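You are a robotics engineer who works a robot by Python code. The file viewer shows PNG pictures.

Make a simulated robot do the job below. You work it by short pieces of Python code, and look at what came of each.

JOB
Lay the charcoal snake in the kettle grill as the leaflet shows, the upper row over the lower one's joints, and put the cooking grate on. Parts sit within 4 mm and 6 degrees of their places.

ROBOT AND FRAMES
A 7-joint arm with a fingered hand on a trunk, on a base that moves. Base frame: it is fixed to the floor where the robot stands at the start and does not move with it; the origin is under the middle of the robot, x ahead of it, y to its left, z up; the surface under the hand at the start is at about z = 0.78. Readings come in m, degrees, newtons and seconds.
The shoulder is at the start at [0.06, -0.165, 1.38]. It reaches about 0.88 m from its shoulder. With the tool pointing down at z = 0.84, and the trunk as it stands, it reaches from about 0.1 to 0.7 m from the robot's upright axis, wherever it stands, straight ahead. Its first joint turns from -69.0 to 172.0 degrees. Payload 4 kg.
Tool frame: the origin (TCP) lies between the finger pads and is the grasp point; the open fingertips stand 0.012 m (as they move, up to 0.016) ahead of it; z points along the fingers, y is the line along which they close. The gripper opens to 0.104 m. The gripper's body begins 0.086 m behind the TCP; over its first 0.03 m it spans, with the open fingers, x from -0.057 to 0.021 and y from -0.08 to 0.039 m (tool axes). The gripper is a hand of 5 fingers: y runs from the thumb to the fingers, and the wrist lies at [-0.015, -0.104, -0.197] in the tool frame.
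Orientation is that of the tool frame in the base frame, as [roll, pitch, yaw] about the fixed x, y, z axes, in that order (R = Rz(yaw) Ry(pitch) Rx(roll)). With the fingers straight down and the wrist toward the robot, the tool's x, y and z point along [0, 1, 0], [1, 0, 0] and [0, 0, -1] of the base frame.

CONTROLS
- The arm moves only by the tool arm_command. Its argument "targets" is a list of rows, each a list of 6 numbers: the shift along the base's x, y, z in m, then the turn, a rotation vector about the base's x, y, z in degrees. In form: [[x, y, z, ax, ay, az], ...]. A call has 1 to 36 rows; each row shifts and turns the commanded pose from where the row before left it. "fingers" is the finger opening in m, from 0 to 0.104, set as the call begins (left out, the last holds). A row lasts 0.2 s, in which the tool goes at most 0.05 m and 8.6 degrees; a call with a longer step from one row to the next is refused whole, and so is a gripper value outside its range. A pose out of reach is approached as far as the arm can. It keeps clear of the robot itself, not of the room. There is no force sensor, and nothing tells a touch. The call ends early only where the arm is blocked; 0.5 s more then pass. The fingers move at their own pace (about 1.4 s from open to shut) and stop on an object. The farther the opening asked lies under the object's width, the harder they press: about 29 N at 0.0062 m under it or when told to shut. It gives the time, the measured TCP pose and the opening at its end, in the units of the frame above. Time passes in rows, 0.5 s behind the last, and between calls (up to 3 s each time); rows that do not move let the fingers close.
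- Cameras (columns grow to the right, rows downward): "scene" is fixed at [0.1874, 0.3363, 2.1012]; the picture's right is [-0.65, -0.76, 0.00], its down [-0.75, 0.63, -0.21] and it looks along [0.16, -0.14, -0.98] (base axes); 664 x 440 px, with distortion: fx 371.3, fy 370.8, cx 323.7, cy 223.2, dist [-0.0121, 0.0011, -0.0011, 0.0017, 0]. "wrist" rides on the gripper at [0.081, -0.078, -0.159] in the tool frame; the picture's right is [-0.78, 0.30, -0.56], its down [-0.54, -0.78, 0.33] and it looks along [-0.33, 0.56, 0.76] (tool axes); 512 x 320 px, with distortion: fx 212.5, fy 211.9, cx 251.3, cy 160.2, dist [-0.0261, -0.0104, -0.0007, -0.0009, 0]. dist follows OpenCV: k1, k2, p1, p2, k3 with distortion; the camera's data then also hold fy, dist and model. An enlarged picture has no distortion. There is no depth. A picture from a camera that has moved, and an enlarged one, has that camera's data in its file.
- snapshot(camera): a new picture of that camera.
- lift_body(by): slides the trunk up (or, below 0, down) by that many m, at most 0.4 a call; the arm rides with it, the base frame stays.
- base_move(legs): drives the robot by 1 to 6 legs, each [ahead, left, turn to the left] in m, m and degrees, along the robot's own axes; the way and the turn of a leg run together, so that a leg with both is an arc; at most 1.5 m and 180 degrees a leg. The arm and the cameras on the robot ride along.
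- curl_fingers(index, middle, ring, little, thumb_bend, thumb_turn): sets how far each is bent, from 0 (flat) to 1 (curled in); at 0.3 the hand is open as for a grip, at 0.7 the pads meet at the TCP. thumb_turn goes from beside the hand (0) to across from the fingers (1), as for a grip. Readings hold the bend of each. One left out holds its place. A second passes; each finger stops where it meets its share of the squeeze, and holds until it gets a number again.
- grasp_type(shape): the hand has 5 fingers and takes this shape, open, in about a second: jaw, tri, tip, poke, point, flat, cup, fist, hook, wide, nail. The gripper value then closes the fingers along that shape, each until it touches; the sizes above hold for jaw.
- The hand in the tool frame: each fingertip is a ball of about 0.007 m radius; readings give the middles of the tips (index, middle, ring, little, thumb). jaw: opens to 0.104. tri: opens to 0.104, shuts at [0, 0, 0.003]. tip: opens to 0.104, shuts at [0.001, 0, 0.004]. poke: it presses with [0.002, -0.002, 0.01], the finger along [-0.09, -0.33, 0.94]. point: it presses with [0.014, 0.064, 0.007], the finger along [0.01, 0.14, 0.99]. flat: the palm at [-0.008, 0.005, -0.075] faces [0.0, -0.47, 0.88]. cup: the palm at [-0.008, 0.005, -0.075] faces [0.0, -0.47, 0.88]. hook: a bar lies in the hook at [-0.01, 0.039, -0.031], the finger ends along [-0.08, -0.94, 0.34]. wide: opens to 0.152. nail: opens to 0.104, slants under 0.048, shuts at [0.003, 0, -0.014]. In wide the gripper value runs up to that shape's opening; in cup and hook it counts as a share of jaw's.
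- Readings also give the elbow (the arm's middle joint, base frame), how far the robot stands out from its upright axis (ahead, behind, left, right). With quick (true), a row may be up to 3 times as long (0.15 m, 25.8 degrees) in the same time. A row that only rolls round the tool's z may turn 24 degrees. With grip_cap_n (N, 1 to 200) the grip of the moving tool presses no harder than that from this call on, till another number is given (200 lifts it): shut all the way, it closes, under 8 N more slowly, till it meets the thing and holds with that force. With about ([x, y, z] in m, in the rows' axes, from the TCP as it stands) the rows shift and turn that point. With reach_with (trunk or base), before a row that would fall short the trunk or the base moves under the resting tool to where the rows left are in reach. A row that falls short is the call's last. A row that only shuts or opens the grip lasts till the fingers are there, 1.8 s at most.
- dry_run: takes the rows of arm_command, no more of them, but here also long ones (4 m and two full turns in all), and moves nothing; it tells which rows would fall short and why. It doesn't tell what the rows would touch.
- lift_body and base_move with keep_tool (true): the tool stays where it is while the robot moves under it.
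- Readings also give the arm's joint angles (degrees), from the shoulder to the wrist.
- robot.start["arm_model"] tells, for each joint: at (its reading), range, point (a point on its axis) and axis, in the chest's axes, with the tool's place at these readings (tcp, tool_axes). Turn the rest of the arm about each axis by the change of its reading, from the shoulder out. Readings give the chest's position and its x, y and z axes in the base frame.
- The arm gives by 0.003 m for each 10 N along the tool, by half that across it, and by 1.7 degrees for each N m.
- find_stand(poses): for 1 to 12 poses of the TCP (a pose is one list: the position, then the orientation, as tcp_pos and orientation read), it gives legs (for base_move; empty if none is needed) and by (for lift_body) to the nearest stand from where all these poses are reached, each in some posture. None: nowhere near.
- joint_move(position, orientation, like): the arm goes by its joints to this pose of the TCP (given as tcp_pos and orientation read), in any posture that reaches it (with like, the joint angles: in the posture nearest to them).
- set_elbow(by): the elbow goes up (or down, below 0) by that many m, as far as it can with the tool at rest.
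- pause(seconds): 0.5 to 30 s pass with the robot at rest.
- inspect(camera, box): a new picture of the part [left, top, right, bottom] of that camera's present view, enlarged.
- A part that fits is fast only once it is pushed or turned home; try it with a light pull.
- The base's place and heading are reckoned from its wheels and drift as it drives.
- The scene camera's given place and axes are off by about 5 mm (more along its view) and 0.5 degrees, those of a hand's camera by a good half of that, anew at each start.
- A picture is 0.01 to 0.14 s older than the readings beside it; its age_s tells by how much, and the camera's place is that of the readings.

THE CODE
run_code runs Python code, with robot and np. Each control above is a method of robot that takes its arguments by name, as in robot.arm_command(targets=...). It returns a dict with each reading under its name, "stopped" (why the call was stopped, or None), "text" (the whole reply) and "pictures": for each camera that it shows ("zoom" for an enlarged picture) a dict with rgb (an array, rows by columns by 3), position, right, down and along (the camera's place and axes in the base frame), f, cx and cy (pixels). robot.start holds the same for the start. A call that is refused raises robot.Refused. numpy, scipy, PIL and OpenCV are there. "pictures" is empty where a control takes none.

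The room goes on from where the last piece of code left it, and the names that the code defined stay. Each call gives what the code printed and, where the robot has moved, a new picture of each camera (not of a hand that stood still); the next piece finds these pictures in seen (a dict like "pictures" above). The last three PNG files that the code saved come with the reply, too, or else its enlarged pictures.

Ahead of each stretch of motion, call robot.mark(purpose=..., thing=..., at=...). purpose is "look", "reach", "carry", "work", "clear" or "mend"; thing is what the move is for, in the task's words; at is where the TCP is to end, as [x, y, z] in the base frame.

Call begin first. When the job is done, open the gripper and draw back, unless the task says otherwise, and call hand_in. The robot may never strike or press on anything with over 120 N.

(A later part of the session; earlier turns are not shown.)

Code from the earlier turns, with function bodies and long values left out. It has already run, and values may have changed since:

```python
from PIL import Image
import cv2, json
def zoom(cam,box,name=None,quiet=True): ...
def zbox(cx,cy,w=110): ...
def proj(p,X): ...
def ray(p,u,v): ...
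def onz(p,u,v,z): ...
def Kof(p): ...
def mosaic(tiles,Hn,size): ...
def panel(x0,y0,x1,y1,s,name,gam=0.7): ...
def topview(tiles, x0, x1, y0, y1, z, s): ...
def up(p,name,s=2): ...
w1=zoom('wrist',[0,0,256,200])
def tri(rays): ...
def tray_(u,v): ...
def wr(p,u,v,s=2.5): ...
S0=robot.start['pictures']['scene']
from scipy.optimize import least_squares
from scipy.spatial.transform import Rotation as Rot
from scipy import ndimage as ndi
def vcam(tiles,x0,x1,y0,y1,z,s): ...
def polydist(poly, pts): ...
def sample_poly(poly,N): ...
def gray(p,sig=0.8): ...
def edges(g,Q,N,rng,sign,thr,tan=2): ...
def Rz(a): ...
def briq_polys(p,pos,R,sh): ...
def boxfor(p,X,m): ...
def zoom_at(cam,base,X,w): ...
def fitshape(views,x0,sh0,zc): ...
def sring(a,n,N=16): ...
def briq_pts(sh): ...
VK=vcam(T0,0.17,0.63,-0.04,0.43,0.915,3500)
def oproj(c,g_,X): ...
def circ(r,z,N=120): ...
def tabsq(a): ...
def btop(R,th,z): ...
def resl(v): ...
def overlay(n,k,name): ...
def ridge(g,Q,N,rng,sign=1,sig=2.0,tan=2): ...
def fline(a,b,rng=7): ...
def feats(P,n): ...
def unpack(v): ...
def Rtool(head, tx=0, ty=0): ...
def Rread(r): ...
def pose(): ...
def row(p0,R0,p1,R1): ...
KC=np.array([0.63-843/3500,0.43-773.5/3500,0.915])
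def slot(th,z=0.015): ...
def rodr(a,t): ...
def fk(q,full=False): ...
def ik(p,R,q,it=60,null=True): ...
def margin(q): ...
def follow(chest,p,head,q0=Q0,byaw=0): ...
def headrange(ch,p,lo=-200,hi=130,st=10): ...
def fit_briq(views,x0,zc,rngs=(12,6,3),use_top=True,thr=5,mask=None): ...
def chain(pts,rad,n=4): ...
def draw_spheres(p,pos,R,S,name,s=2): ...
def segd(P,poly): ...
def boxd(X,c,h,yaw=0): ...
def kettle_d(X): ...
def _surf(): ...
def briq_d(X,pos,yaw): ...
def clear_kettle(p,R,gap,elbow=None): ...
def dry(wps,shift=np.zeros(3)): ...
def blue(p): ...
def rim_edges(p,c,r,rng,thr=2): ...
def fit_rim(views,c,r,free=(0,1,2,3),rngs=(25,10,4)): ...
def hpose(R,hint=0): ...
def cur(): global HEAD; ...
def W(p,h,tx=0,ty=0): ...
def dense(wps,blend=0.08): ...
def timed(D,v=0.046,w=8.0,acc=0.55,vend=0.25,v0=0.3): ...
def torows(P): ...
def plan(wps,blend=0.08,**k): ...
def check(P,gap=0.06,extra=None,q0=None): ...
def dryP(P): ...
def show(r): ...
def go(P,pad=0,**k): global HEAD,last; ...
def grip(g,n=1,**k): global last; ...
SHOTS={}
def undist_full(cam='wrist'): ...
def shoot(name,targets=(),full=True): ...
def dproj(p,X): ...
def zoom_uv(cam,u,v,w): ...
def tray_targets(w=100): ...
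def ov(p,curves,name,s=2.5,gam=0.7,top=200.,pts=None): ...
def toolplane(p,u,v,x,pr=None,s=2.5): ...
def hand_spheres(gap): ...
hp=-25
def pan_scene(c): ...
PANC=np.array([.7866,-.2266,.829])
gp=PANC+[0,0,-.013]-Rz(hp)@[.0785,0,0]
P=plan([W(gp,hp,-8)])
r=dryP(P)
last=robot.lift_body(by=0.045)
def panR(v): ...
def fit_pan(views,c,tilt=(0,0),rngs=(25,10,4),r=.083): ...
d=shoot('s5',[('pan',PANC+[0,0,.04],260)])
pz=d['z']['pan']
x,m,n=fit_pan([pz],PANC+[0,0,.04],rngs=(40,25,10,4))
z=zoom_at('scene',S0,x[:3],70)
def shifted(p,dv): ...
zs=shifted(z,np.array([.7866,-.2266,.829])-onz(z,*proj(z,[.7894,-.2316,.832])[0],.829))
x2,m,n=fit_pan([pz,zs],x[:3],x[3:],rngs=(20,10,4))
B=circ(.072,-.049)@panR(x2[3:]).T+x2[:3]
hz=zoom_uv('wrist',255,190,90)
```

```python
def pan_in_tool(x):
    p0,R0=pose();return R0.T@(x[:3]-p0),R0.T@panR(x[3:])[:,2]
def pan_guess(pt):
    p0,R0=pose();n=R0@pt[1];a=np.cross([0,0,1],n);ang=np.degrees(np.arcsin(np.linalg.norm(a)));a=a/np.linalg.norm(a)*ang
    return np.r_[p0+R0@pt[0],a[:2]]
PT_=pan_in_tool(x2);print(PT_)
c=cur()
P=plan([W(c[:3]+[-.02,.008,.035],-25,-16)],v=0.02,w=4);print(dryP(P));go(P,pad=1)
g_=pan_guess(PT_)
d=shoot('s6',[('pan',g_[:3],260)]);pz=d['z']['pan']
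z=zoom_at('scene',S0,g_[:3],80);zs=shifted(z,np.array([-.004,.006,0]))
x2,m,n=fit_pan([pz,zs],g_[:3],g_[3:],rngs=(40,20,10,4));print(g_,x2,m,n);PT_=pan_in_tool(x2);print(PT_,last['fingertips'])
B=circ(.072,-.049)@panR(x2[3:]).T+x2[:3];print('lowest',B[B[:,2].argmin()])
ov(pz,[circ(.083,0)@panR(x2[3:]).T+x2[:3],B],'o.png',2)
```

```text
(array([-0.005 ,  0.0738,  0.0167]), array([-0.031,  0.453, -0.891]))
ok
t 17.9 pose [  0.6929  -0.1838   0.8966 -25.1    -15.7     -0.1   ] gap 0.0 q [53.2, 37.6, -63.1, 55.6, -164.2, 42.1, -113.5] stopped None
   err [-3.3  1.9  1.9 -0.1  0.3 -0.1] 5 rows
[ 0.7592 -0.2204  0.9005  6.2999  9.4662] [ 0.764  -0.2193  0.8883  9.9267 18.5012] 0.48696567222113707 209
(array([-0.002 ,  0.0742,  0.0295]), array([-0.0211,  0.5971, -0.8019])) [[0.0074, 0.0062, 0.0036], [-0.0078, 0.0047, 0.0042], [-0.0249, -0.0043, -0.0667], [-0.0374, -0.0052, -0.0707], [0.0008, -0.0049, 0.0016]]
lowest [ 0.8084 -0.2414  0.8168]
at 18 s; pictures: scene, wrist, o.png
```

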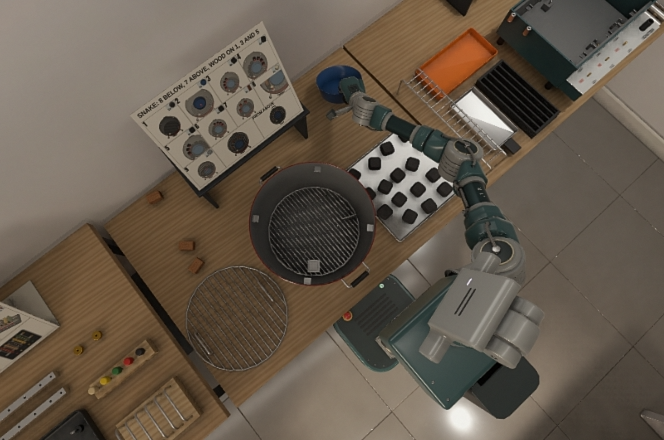

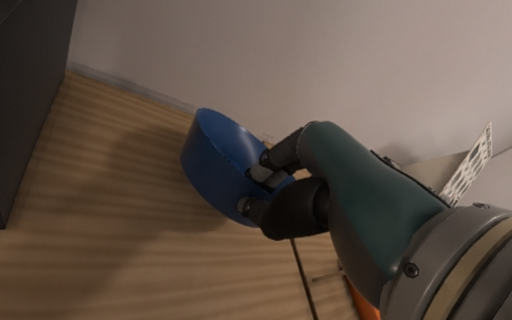

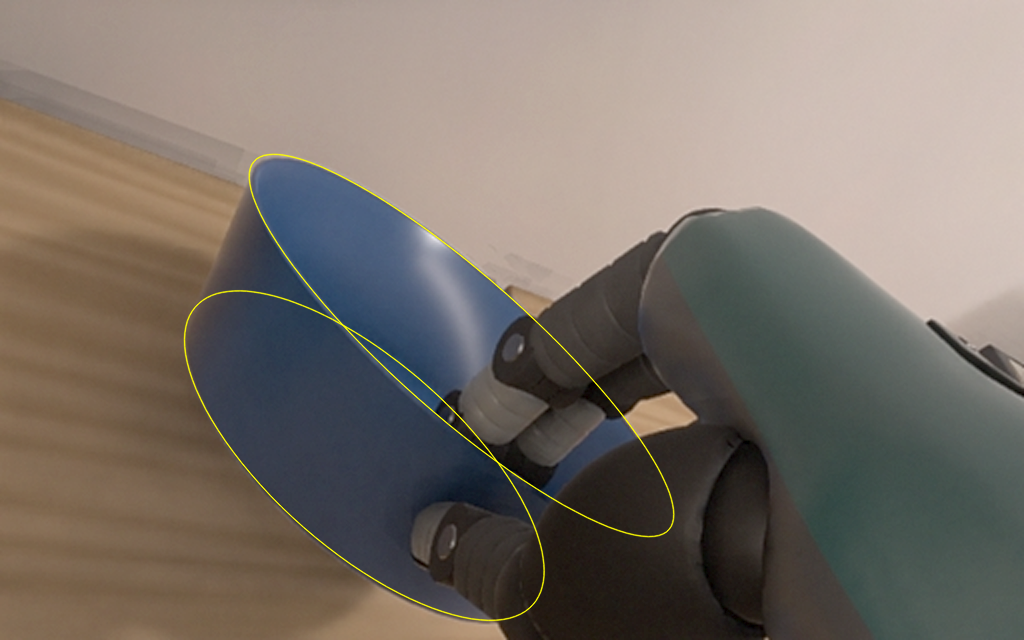

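```python
def pan_spheres(pt):
    n=pt[1];a=np.cross(n,[1,0,0]);a/=np.linalg.norm(a);b=np.cross(n,a);M=np.c_[a,b,n]
    X=np.r_[circ(.083,0,24),circ(.072,-.049,24),circ(.036,-.049,12)]@M.T+pt[0];return np.c_[X,np.full(len(X),.001)]
PS=pan_spheres(PT_)
for h in (-25,-5,15):
    dv=Rz(h)@[1,0,0];gk=KC-.0785*dv
    wp=[W([.60,-.14,1.04],-28,-22),W([.50,-.03,1.15],-25,-24),W(gk+[0,0,.235],h,-24),W(gk+[0,0,.12],h,-22)]
    P=plan(wp,v=.035,acc=.25);print(h,len(P),check(P,0.002,PS),dryP(P))
    P2=np.vstack([P,timed(dense([P[-1],W(gk+[0,0,.036],h,-4)]),v=.02)[1:]]);print('  ',check(P2,.002),dryP(P2))
```

```text
-25 26 (np.float64(0.0427), 'load', 17) ok
   (np.float64(0.015), 57, 31) ok
-5 26 (np.float64(0.0429), 'load', 17) would fall short: row 18, 19 (row 18: joint 4, 6 at its end (1 is at the shoulder); short by 0.033 m and 2.0 degrees; another posture of the arm reaches the last pose; with reach_with the robot looks for a place from which the rows are in reach)
fingertips at the last pose, as now bent (base frame): [[0.319, 0.224, 1.034], [0.316, 0.208, 1.033], [0.28, 0.194, 1.095], [0.276, 0.183, 1.099], [0.307,
   (np.float64(0.015), 57, 31) would fall short: row 18, 19 (row 18: joint 4, 6 at its end (1 is at the shoulder); short by 0.033 m and 2.0 degrees; another posture of the arm reaches the last pose; with reach_with the robot looks for a place from which the rows are in reach)
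fingertips at the last pose, as now bent (base frame): [[0.319, 0.224, 0.948], [0.315, 0.208, 0.947], [0.3, 0.193, 1.017], [0.297, 0.181, 1.021], [0.306, 
15 25 (np.float64(0.0429), 'load', 16) would fall short: row 15, 16, 17, 18, 19, 20 (row 15: joint 4 at its end (1 is at the shoulder); short by 0.006 m and 1.0 degrees; the last pose is in reach with the trunk moved by 0.05 m; with reach_with the robot looks for a place from which the rows are in reach)
fingertips at the last pose, as now bent (base frame): [[0.319, 0.199, 1.034], [0.321, 0.183, 1.033], [0.292, 0.158, 1.095], [0.292, 
   (np.float64(0.015), 57, 30) would fall short: row 15, 16, 17, 18, 19, 20 (row 15: joint 4 at its end (1 is at the shoulder); short by 0.006 m and 1.0 degrees; another posture of the arm reaches the last pose; with reach_with the robot looks for a place from which the rows are in reach)
fingertips at the last pose, as now bent (base frame): [[0.318, 0.199, 0.947], [0.321, 0.183, 0.947], [0.311, 0.163, 1.016], [0.313, 0.151, 1
at 18 s; pictures: scene, wrist
```

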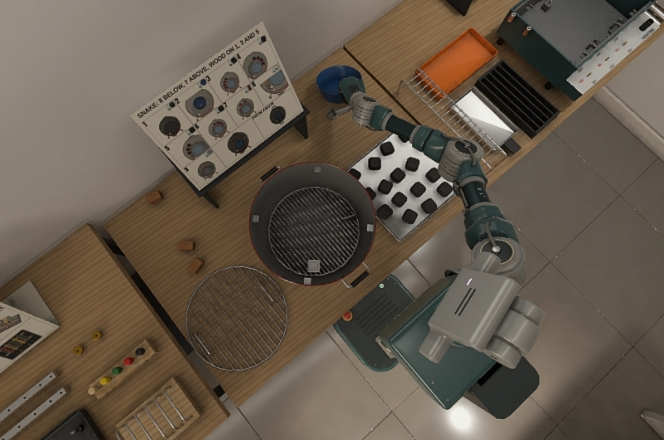

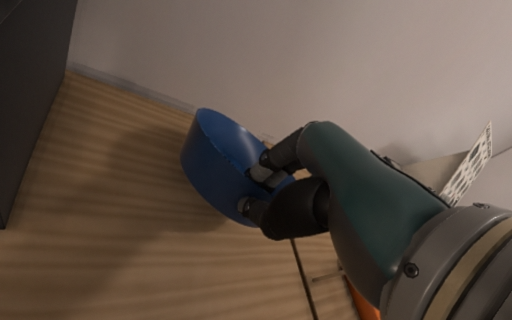

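```python
h=-35;dv=Rz(h)@[1,0,0];gk=KC-.0785*dv
robot.mark(purpose='carry',thing='water pan',at=list(gk+[0,0,.036]))
wp=[W([.60,-.14,1.04],-28,-22),W([.50,-.03,1.15],-32,-24),W(gk+[0,0,.23],h,-24),W(gk+[0,0,.125],h,-22)]
P=plan(wp,v=.035,acc=.2,v0=.2,vend=.15);r=dryP(P);print(len(P),check(P,0.002,PS),r)
if r=='ok':
    go(P,pad=1)
    g_=pan_guess(PT_)
    d=shoot('s7',[('pan',g_[:3],260)]);pz=d['z']['pan']
    d['tiles']=[zoom_uv('wrist',u,v,170) for u in (85,215,345) for v in (53,160,267)]
    z=zoom_at('scene',S0,KC,150);zs=shifted(z,np.array([-.002,.004,0]))
    x2,m,n=fit_pan([pz,zs],g_[:3],g_[3:],rngs=(30,20,10,4));print(g_,x2,m,n);PT_=pan_in_tool(x2);print(PT_,last['fingertips'])
    B=circ(.072,-.049)@panR(x2[3:]).T+x2[:3];print('lowest',B[B[:,2].argmin()])
    fz=zoom('wrist',[0,0,512,320])
    ov(fz,[circ(.083,0)@panR(x2[3:]).T+x2[:3],B,circ(.147,-.002)+KC,circ(.186,.129)+KC],'o.png',3);up(z,'o2.png')
```

```text
28 (np.float64(0.0396), 'load', 18) ok
t 24.5 pose [  0.324    0.2543   1.0384 -35.     -22.4     -0.1   ] gap 0.0 q [101.3, -16.2, -117.6, 115.0, -107.8, 115.4, -14.6] stopped None
   err [-0.8  0.3 -1.6 -0.  -0.4 -0.1] 28 rows
[ 0.3883  0.2069  1.0394  9.1033 11.0415] [ 0.3887  0.2118  1.0379  8.1114 14.3   ] 0.5619679527840447 169
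(array([0.0023, 0.0714, 0.03  ]), array([ 0.0251,  0.626 , -0.7794])) [[0.0075, 0.0054, 0.0041], [-0.0093, 0.0051, 0.0033], [-0.0249, -0.0043, -0.0667], [-0.0374, -0.0052, -0.0707], [0.0002, -0.0056, 0.0018]]
lowest [0.4365 0.1841 0.9705]
at 25 s; pictures: scene, wrist, o.png, o2.png
```

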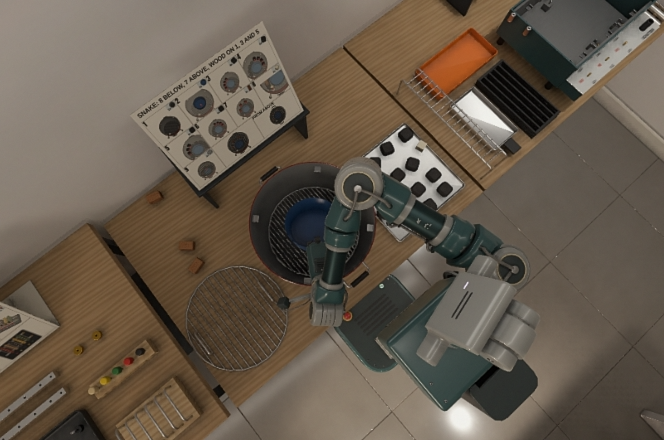

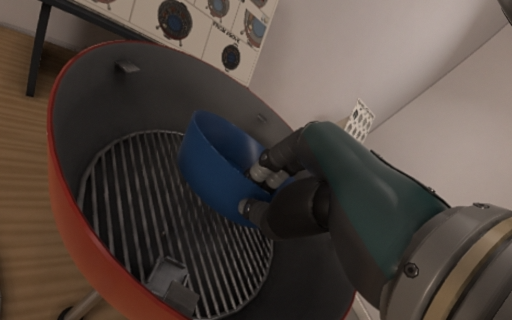

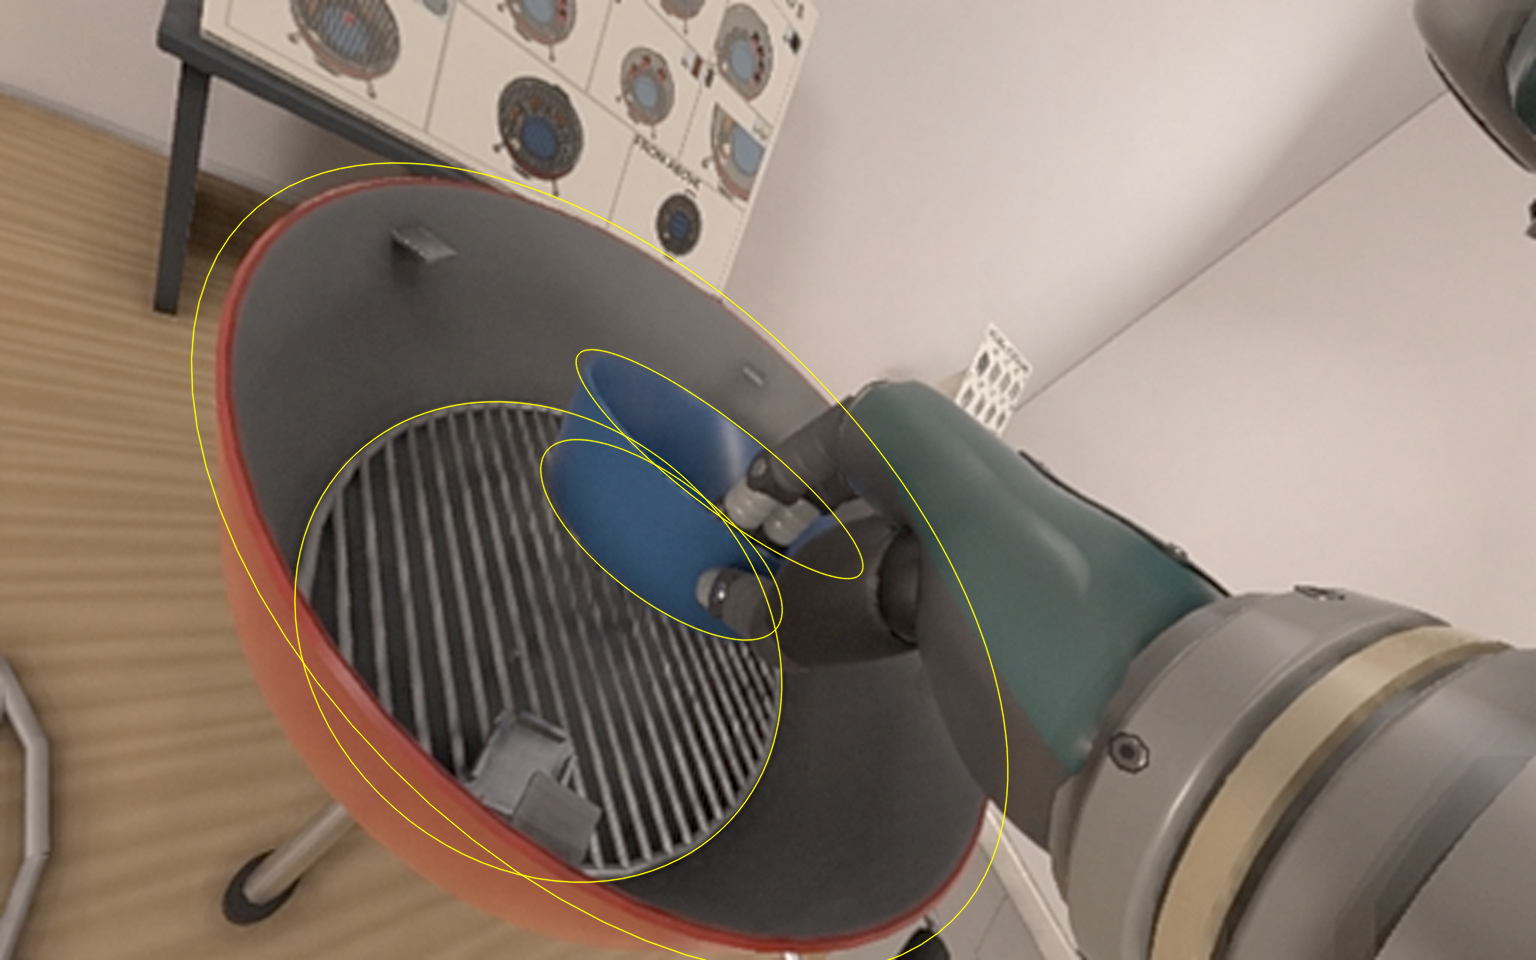

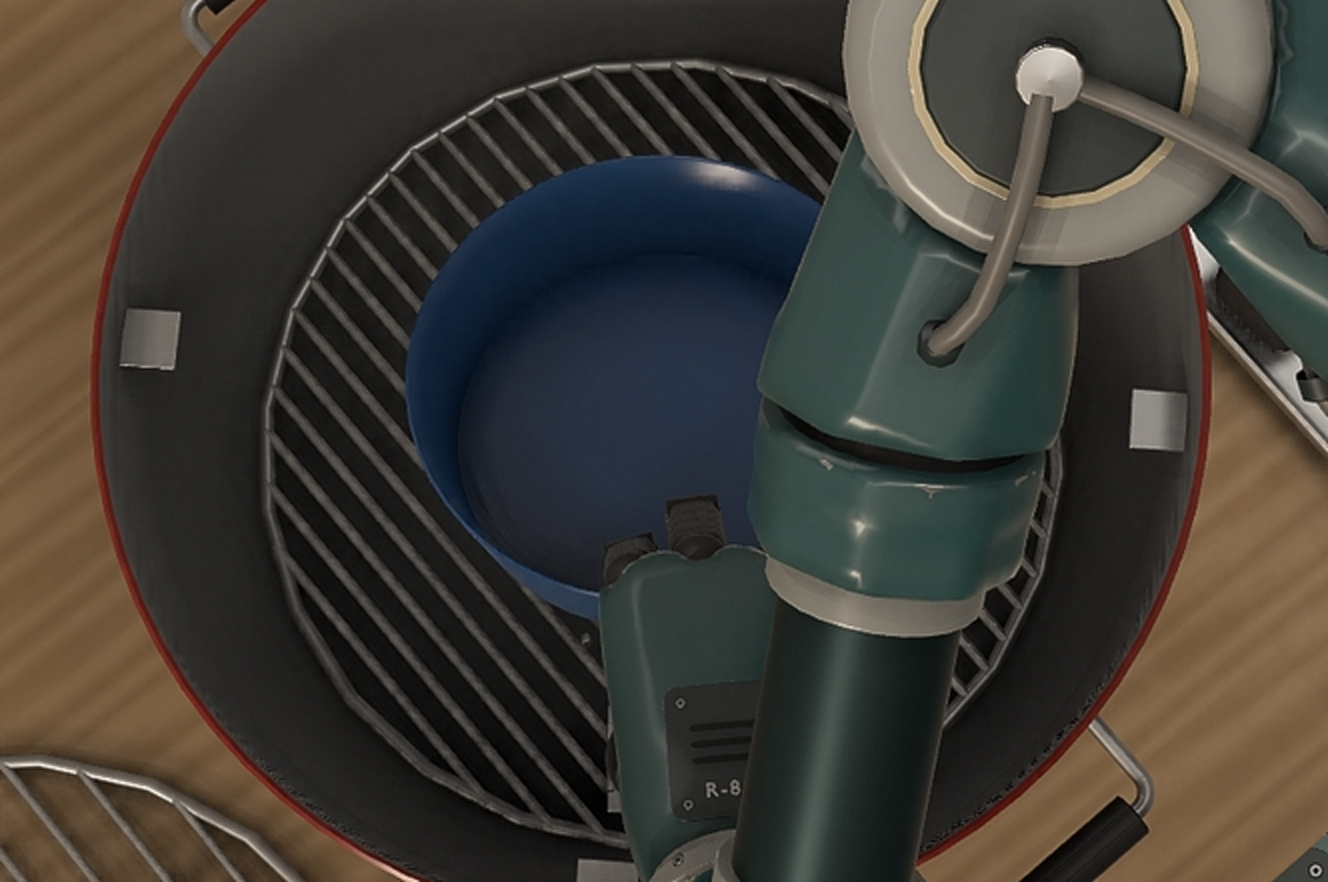

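```python
def redn(p):
    if '_r' not in p:
        a=p['rgb'].astype(float);p['_r']=ndi.gaussian_filter((a[...,0]-a[...,1])/(a.sum(2)+30)*200,0.8)
    return p['_r']
CAL=dict(w=np.zeros(6),s=np.zeros(6))
def corr(p,c):
    M=np.c_[p['right'],p['down'],p['along']];u,_,vt=np.linalg.svd(M);M=u@vt
    q=dict(p);q['position']=p['position']+M@c[:3];M=M@Rot.from_rotvec(c[3:],degrees=True).as_matrix()
    q['right'],q['down'],q['along']=M.T;return q
_M0=np.c_[S0['right'],S0['down'],S0['along']]
def scorr(p,c):
    # scene camera: shift and turn in base axes (works for the virtual top views too)
    q=dict(p);q['position']=p['position']+c[:3];R=Rot.from_rotvec(c[3:],degrees=True).as_matrix()
    for k in ('right','down','along'): q[k]=R@p[k]
    return q
def cw(p): return corr(p,CAL['w'])
def cs(p): return scorr(p,CAL['s'])
def iscene(p): return p['position'][2]>2
def cc(p):
    for f in (gray,blue,redn): f(p)
    return cs(p) if iscene(p) else cw(p)
KP=dict(x=.3885,y=.2115,z=.915,yaw=0.1,ring=.147,pitch=.01217,rimr=.184,rimz=.118,rho=.002,tabr=.1623,tabz=.103)
def kfeat(K):
    F={}
    t=np.radians(np.arange(0,360,2.));c,s=np.cos(t),np.sin(t)
    F['rim']=(np.c_[K['rimr']*c,K['rimr']*s,0*t+K['rimz']],np.c_[-s,c,0*t])
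    X=[];T=[]
    for k in range(-11,12):
        y=k*K['pitch'];L=np.sqrt(.135**2-min((k*.01217)**2,.135**2))
        for x in np.arange(-.12,.121,.02):
            if abs(x)<L-.004 and np.hypot(x+.0895,k*.01217-.0755)>.04 and np.hypot(x+.044,k*.01217+.115)>.04: X.append([x,y,-.002]);T.append([1,0,0])
    F['bar']=(np.array(X),np.array(T,float))
    X=[];T=[]
    for a in np.arange(7.5,360,15):
        for u in (-.012,-.004,.004,.012): X.append(Rz(a)@[K['ring']*np.cos(np.radians(7.5)),u,-.0035]);T.append(Rz(a)@[0,1,0])
    F['ring']=(np.array(X),np.array(T))
    X=[];T=[]
    for a in (45,135,-45,-135):
        for u in (-.006,-.002,.002,.006):
            for x,tt in (([K['tabr'],u],[0,1,0]),([K['tabr']+.008+u*.8,.01],[1,0,0]),([K['tabr']+.008+u*.8,-.01],[-1,0,0])):
                X.append(Rz(a)@[*x,K['tabz']]);T.append(Rz(a)@tt)
    F['tab']=(np.array(X),np.array(T))
    R=Rz(K['yaw']);c0=np.array([K['x'],K['y'],K['z']])
    return {k:(X@R.T+c0,T@R.T) for k,(X,T) in F.items()}
def normals(p,X,T):
    Q=proj(p,X);D=proj(p,X+1e-4*T)-Q;D/=np.linalg.norm(D,axis=1)[:,None];return Q,np.c_[-D[:,1],D[:,0]]
def inimg(p,Q,m): return (Q[:,0]>m)&(Q[:,1]>m)&(Q[:,0]<p['rgb'].shape[1]-m)&(Q[:,1]<p['rgb'].shape[0]-m)
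def seen_in_kettle(p,X,K):
    zr=K['z']+K['rimz'];o=p['position'];t=(zr-o[2])/(X[:,2]-o[2]);Y=o+(X-o)*t[:,None]
    return np.hypot(Y[:,0]-K['x'],Y[:,1]-K['y'])<K['rimr']-.006
def not_hidden(p,X,S):
    o=p['position'];D=X-o;L=np.linalg.norm(D,axis=1);D=D/L[:,None];C=S[:,:3]-o
    t=np.clip(D@C.T,0,L[:,None]);d2=(C*C).sum(1)[None]-2*t*(D@C.T)+t*t
    return (d2>S[:,3][None]**2).all(1)
def barfind(g,Q,N,w,rng):
    # centre of a bright bar of half width w (px): rising and falling edge
    s=np.arange(-1,1.001,0.02);out=np.zeros(len(Q));val=np.zeros(len(Q));T=np.c_[-N[:,1],N[:,0]]
    S=s[None]*rng[:,None]
    def smp(o):
        a=0
        for k in (-3,-1.5,0,1.5,3):
            P=Q[:,None]+N[:,None]*o[...,None]+k*T[:,None];a=a+ndi.map_coordinates(g,[P[...,1],P[...,0]],order=1,mode='nearest')
        return a/5
    W_=w[:,None];e=np.maximum(.8,.25*W_)
    sc=np.minimum(smp(S-W_+e)-smp(S-W_-e),99)+np.minimum(smp(S+W_-e)-smp(S+W_+e),99)
    i=sc.argmax(1);return Q+N*S[np.arange(len(Q)),i][:,None],sc.max(1),(i>0)&(i<len(s)-1)
def kobs(p,K,rng_m,occ=None,kinds=('rim','bar','ring','tab')):
    q=cc(p);O={}
    for k,(X,T) in kfeat(K).items():
        if k not in kinds: continue
        dep=(X-q['position'])@q['along'];ok=dep>.04;Q,N=normals(q,X,T);sc=q['f']/np.maximum(dep,.04)
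        ok&=inimg(q,Q,8)
        if k!='rim' and k!='tab': ok&=seen_in_kettle(q,X,K)
        if occ is not None: ok&=not_hidden(q,X,occ)
        idx=np.where(ok)[0]
        if not len(idx): continue
        Q,N,sc=Q[idx],N[idx],sc[idx];rp=max(3,float(np.median(sc))*rng_m)
        if k=='rim':
            cen=proj(q,X[idx]+(np.array([K['x'],K['y'],0])-X[idx]*[1,1,0])*.01);N=N*np.sign(((Q-cen)*N).sum(1))[:,None]
            e,o,v=edges(redn(q),Q-N*(K['rho']*sc)[:,None],N,rp,1,2.5)
        elif k=='tab':
            cen=proj(q,X[idx]+np.cross([0,0,1],T[idx])*.001);N=N*np.sign(((cen-Q)*N).sum(1))[:,None]
            e,o,v=edges(gray(q),Q,N,rp,0,2.0)
            o&=((q['position']-X[idx])*np.cross([0,0,1],T[idx])).sum(1)<0.3*np.linalg.norm(q['position']-X[idx],axis=1)
        else:
            Q2=proj(q,X[idx]+np.cross([0,0,1],T[idx])*K['pitch']);sp=np.abs(((Q2-Q)*N).sum(1))
            e,v,o=barfind(gray(q),Q,N,(.0018 if k=='bar' else .0022)*sc,np.minimum(rp,.45*sp) if k=='bar' else np.full(len(Q),rp));o&=v>8
        O[k]=(idx[o],e[o],N[o])
    return O
def kres(q,K,O,F=None):
    F=F or kfeat(K);r={}
    for k,(idx,e,N) in O.items():
        X=F[k][0][idx];dep=(X-q['position'])@q['along'];d=((proj(q,X)-e)*N).sum(1)*dep/q['f']
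        r[k]=(d-K['rho'] if k=='rim' else d)*1e3
    return r
def hand_occ(pr,gap,grow=.006):
    S=hand_spheres(gap)[:-6].copy();S[:,:3]=S[:,:3]@pr[1].T+pr[0];S[:,3]+=grow;return S
gx=x2.copy();Xp=np.r_[circ(.07,-.01,24),circ(.062,-.04,24),circ(.03,-.04,8)]@panR(gx[3:]).T+gx[:3]
occ7=np.r_[hand_occ(SHOTS['s7']['pose'],0.002),np.c_[Xp,np.full(len(Xp),.022)]]
KV=[(VK,None,'scene'),(w1,None,'w0'),(SHOTS['s1']['z']['tab-45'],None,'s1')]+[(t,occ7,'s7') for t in SHOTS['s7']['tiles']]
# first the rim alone
for rng in (.02,.01,.004):
    OB=[kobs(p,KP,rng,o,('rim',)) for p,o,n in KV];kk=['x','y','rimr','rimz']
    def res(v):
        K=dict(KP,**dict(zip(kk,v)));F=kfeat(K);return np.concatenate([x for (p,o,n),O in zip(KV,OB) for x in kres(cc(p),K,O,F).values()])
    s=least_squares(res,[KP[k] for k in kk],loss='cauchy',f_scale=rng*200,x_scale=1e-3);KP.update(zip(kk,s.x));print(s.x,np.median(np.abs(s.fun)),len(s.fun))
def kov(p,name,s=2.5,O=None):
    q=cc(p);im=cv2.resize(p['rgb'],None,fx=s,fy=s,interpolation=cv2.INTER_CUBIC);im=(255*np.clip(im/170.,0,1)**.7).astype(np.uint8)
    for k,(X,T) in kfeat(KP).items():
        for a,b in zip(proj(q,X-.0015*T),proj(q,X+.0015*T)): cv2.line(im,tuple(np.clip((a+.5)*s-.5,-5e3,5e3).astype(int)),tuple(np.clip((b+.5)*s-.5,-5e3,5e3).astype(int)),(255,255,0),1,cv2.LINE_AA)
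    for k,(idx,e,N) in (O or {}).items():
        for u,v in (e+.5)*s-.5: cv2.circle(im,(int(u),int(v)),2,(255,0,0),-1)
    Image.fromarray(im).save(name)
kov(SHOTS['s7']['tiles'][1],'o.png');kov(SHOTS['s7']['tiles'][5],'o2.png');kov(VK,'o3.png',0.8)
```

```text
[0.389  0.2089 0.185  0.1242] 1.2283878320018373 281
[0.3898 0.2087 0.1857 0.1232] 0.7180623159236639 322
[0.3904 0.2085 0.1863 0.1223] 0.14872291085166733 304
at 25 s; pictures: o.png, o2.png, o3.png
```

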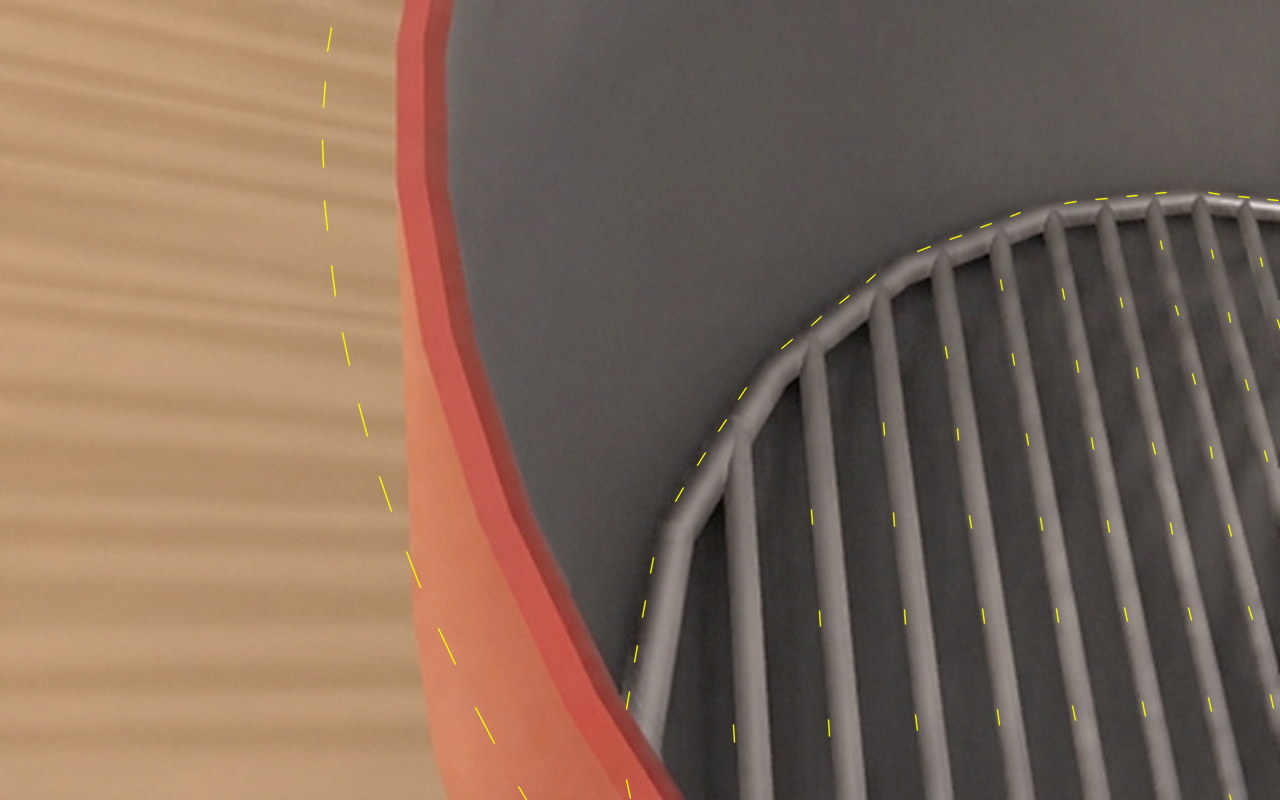

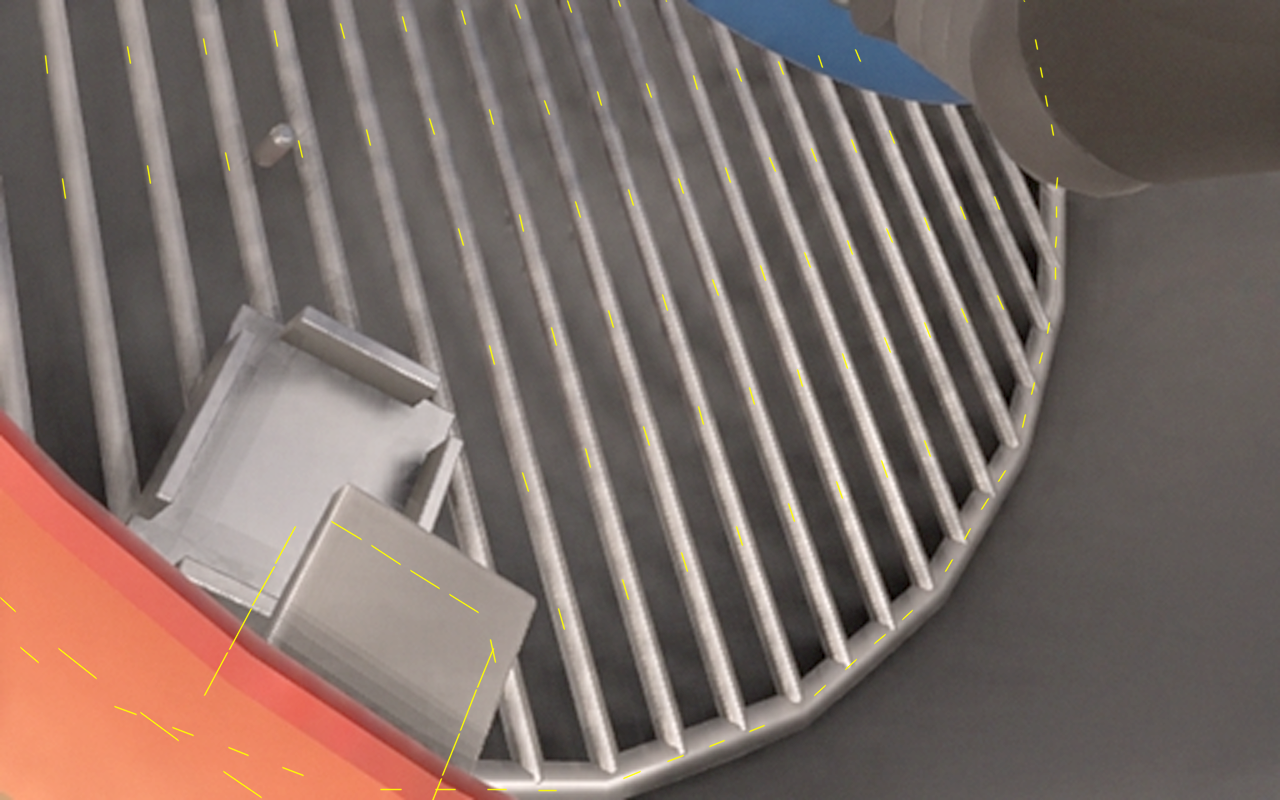

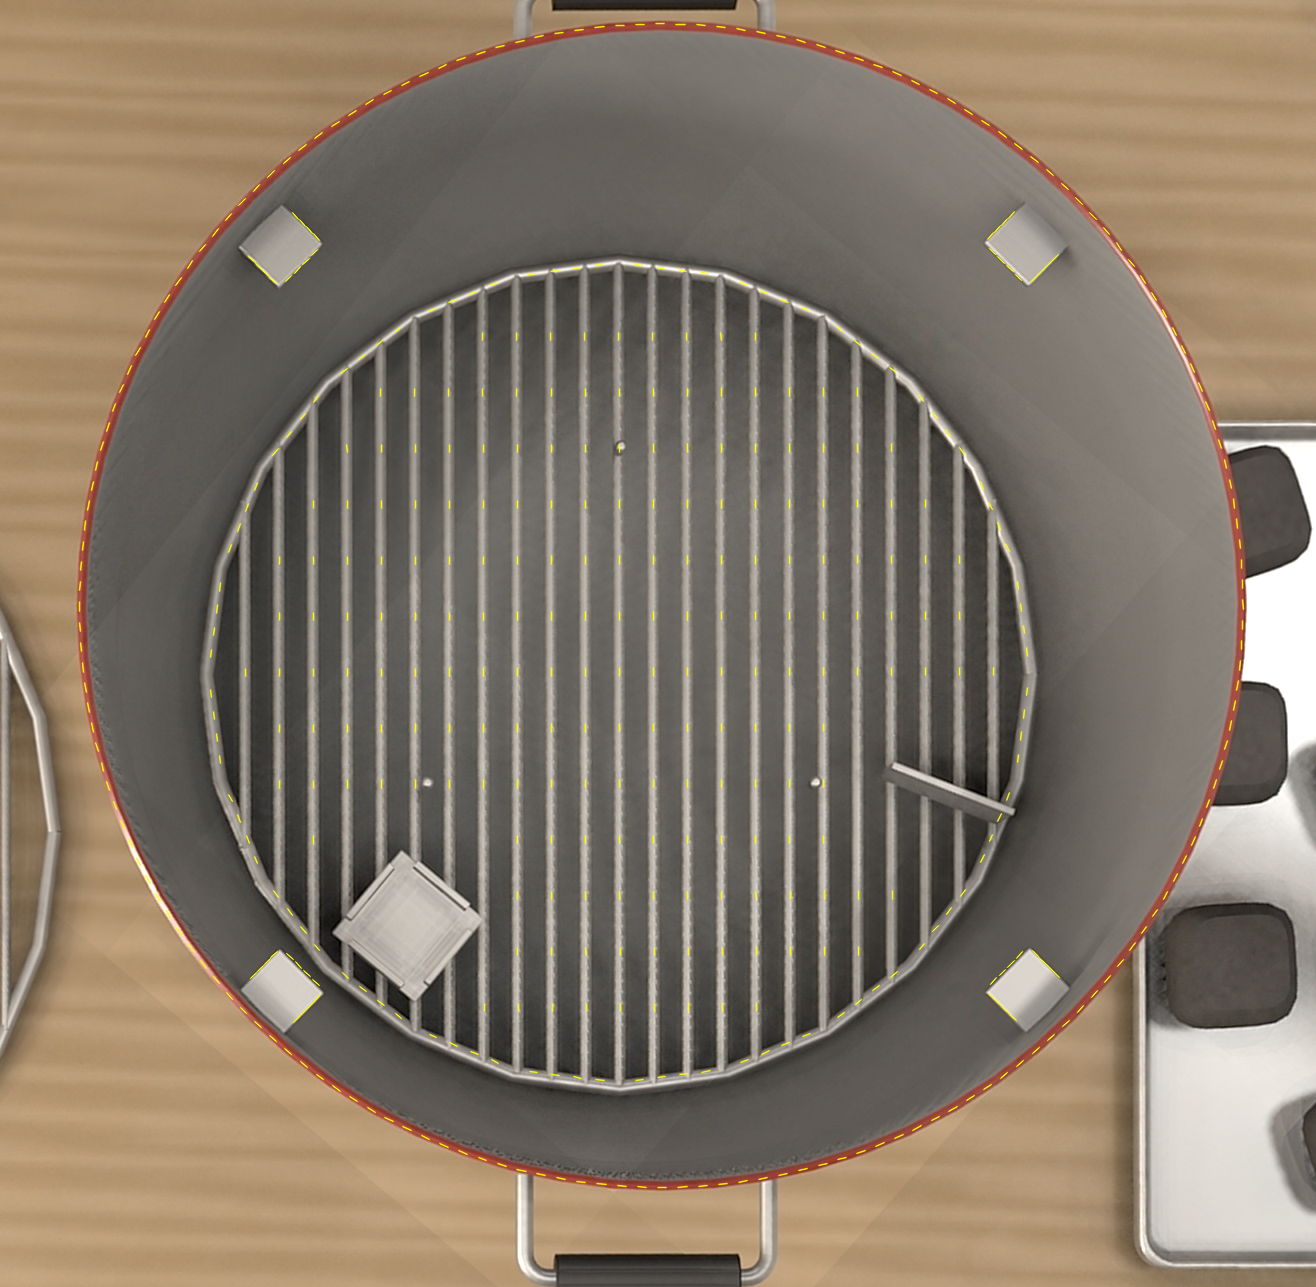

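```python
KP.update(x=.388,y=.208,z=.912,rimr=.184,rimz=.120,tabz=.10)
for rng,kinds,kk in ((.012,('rim',),['x','y','rimz']),(.006,('rim',),['x','y','rimz','rimr']),(.005,('rim','ring','tab'),['x','y','z','rimz','rimr','tabz','tabr']),(.003,('rim','ring','tab','bar'),['x','y','z','rimz','rimr','tabz','tabr','yaw','ring','pitch'])):
    OB=[kobs(p,KP,rng,o,kinds) for p,o,n in KV[3:]]
    def res(v):
        K=dict(KP,**dict(zip(kk,v)));F=kfeat(K);return np.concatenate([x for (p,o,n),O in zip(KV[3:],OB) for x in kres(cc(p),K,O,F).values()])
    s=least_squares(res,[KP[k] for k in kk],loss='cauchy',f_scale=rng*200,x_scale='jac');KP.update(zip(kk,s.x));print(dict(zip(kk,np.round(s.x,4).tolist())),np.median(np.abs(s.fun)),len(s.fun))
kov(SHOTS['s7']['tiles'][1],'o.png',O=OB[1]);kov(SHOTS['s7']['tiles'][5],'o2.png',O=OB[5]);kov(SHOTS['s7']['tiles'][0],'o3.png',O=OB[0])
```

```text
{'x': 0.3919, 'y': 0.2054, 'rimz': 0.1257} 0.41734987808075674 92
{'x': 0.2919, 'y': 0.3513, 'rimz': 0.217, 'rimr': 0.0444} 0.11912146972709742 108
{'x': 0.2827, 'y': 0.3665, 'z': 0.933, 'rimz': 0.2054, 'rimr': 0.0292, 'tabz': 0.1, 'tabr': 0.1623} 0.023746790782983203 83
{'x': 0.2629, 'y': 0.3956, 'z': 1.1589, 'rimz': -0.0021, 'rimr': 0.0009, 'tabz': 194.1452, 'tabr': 1537.552, 'yaw': 0.0899, 'ring': -0.0008, 'pitch': 0.0122} 0.0009511272176573188 49
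at 25 s; pictures: o.png, o2.png, o3.png
```

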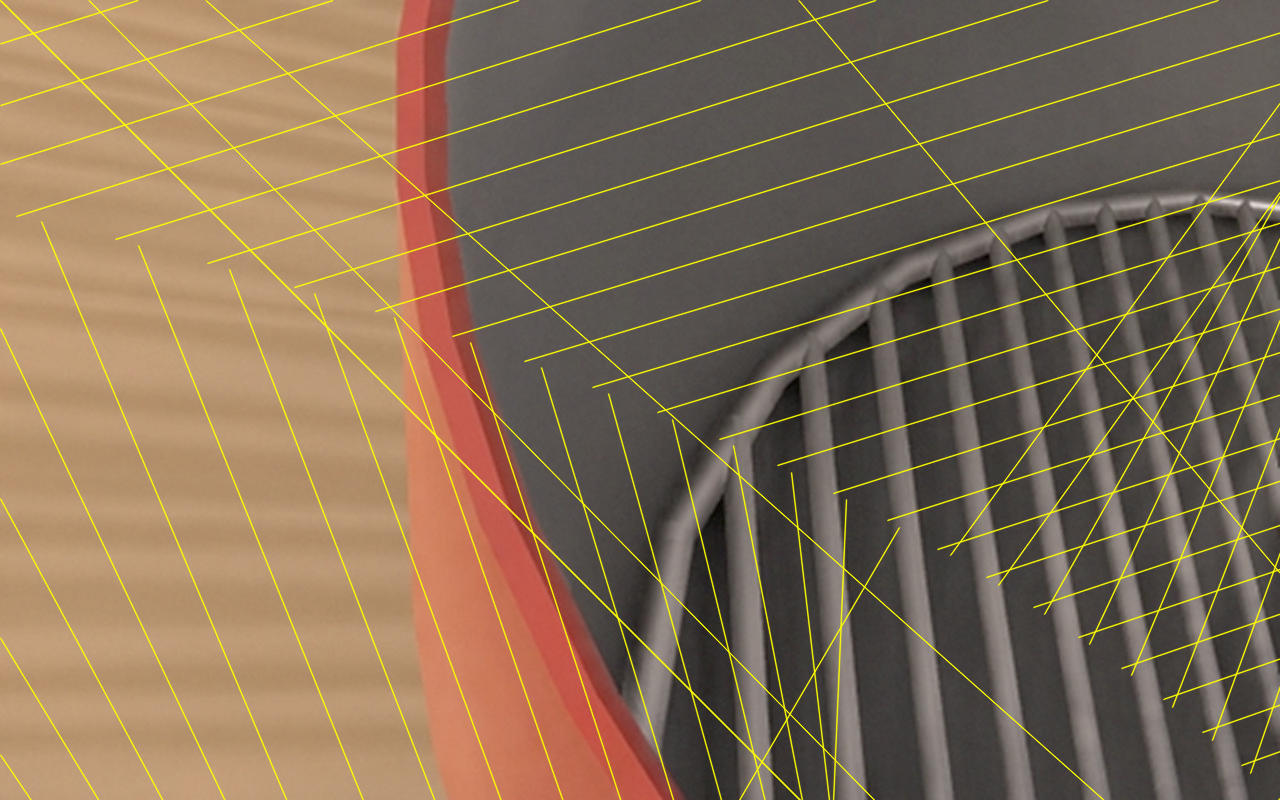

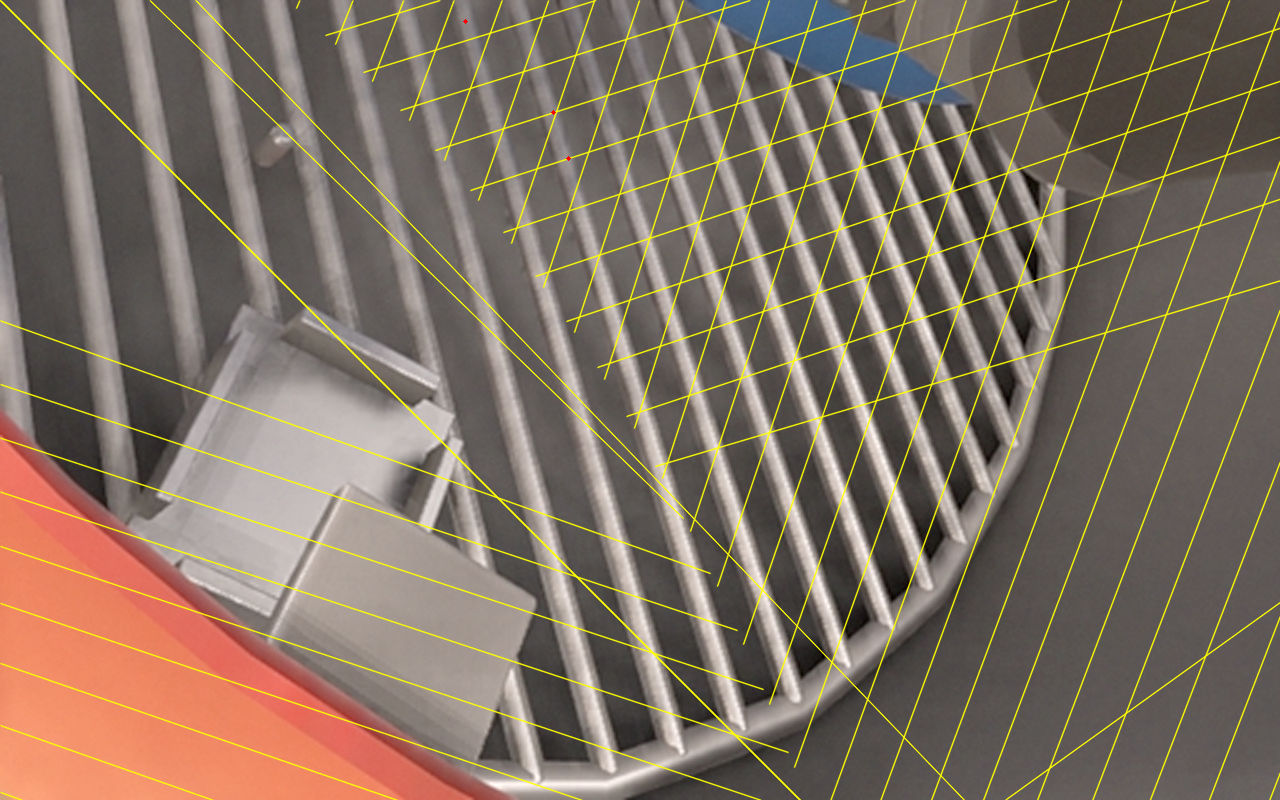

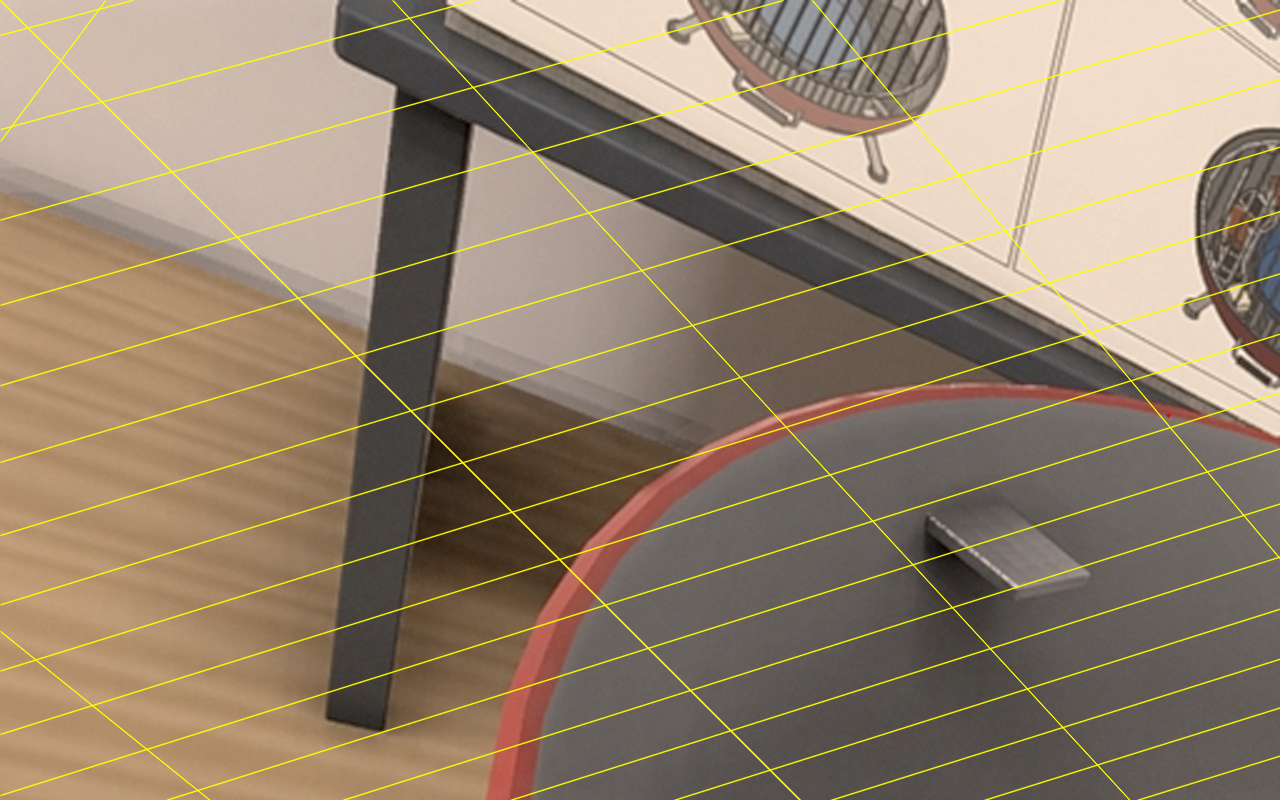

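```python
KP=dict(x=.392,y=.2055,z=.912,yaw=0.1,ring=.147,pitch=.01217,rimr=.185,rimz=.1257,rho=.002,tabr=.1623,tabz=.105)
for rng,kinds,kk in ((.008,('rim',),['x','y','rimz']),(.005,('rim','ring','tab'),['x','y','z','rimz','tabz']),(.003,('rim','ring','tab','bar'),['x','y','z','rimz','tabz','tabr','yaw','ring','pitch'])):
    OB=[kobs(p,KP,rng,o,kinds) for p,o,n in KV[3:]]
    def res(v):
        K=dict(KP,**dict(zip(kk,v)));F=kfeat(K);return np.concatenate([x for (p,o,n),O in zip(KV[3:],OB) for x in kres(cc(p),K,O,F).values()])
    s=least_squares(res,[KP[k] for k in kk],loss='cauchy',f_scale=rng*200,x_scale='jac');KP.update(zip(kk,s.x));print(dict(zip(kk,np.round(s.x,4).tolist())),np.median(np.abs(s.fun)),len(s.fun))
kov(SHOTS['s7']['tiles'][1],'o.png',O=OB[1]);kov(SHOTS['s7']['tiles'][5],'o2.png',O=OB[5]);kov(SHOTS['s7']['tiles'][0],'o3.png',O=OB[0])
```

```text
{'x': 0.3927, 'y': 0.2046, 'rimz': 0.125} 0.33191695826286644 101
{'x': 0.3916, 'y': 0.2046, 'z': 0.9109, 'rimz': 0.1265, 'tabz': 0.1055} 0.4352474427350034 188
{'x': 0.3918, 'y': 0.2046, 'z': 0.9096, 'rimz': 0.1278, 'tabz': 0.1071, 'tabr': 0.1623, 'yaw': 0.3443, 'ring': 0.1478, 'pitch': 0.0122} 0.1804355839978562 325
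at 25 s; pictures: o.png, o2.png, o3.png
```

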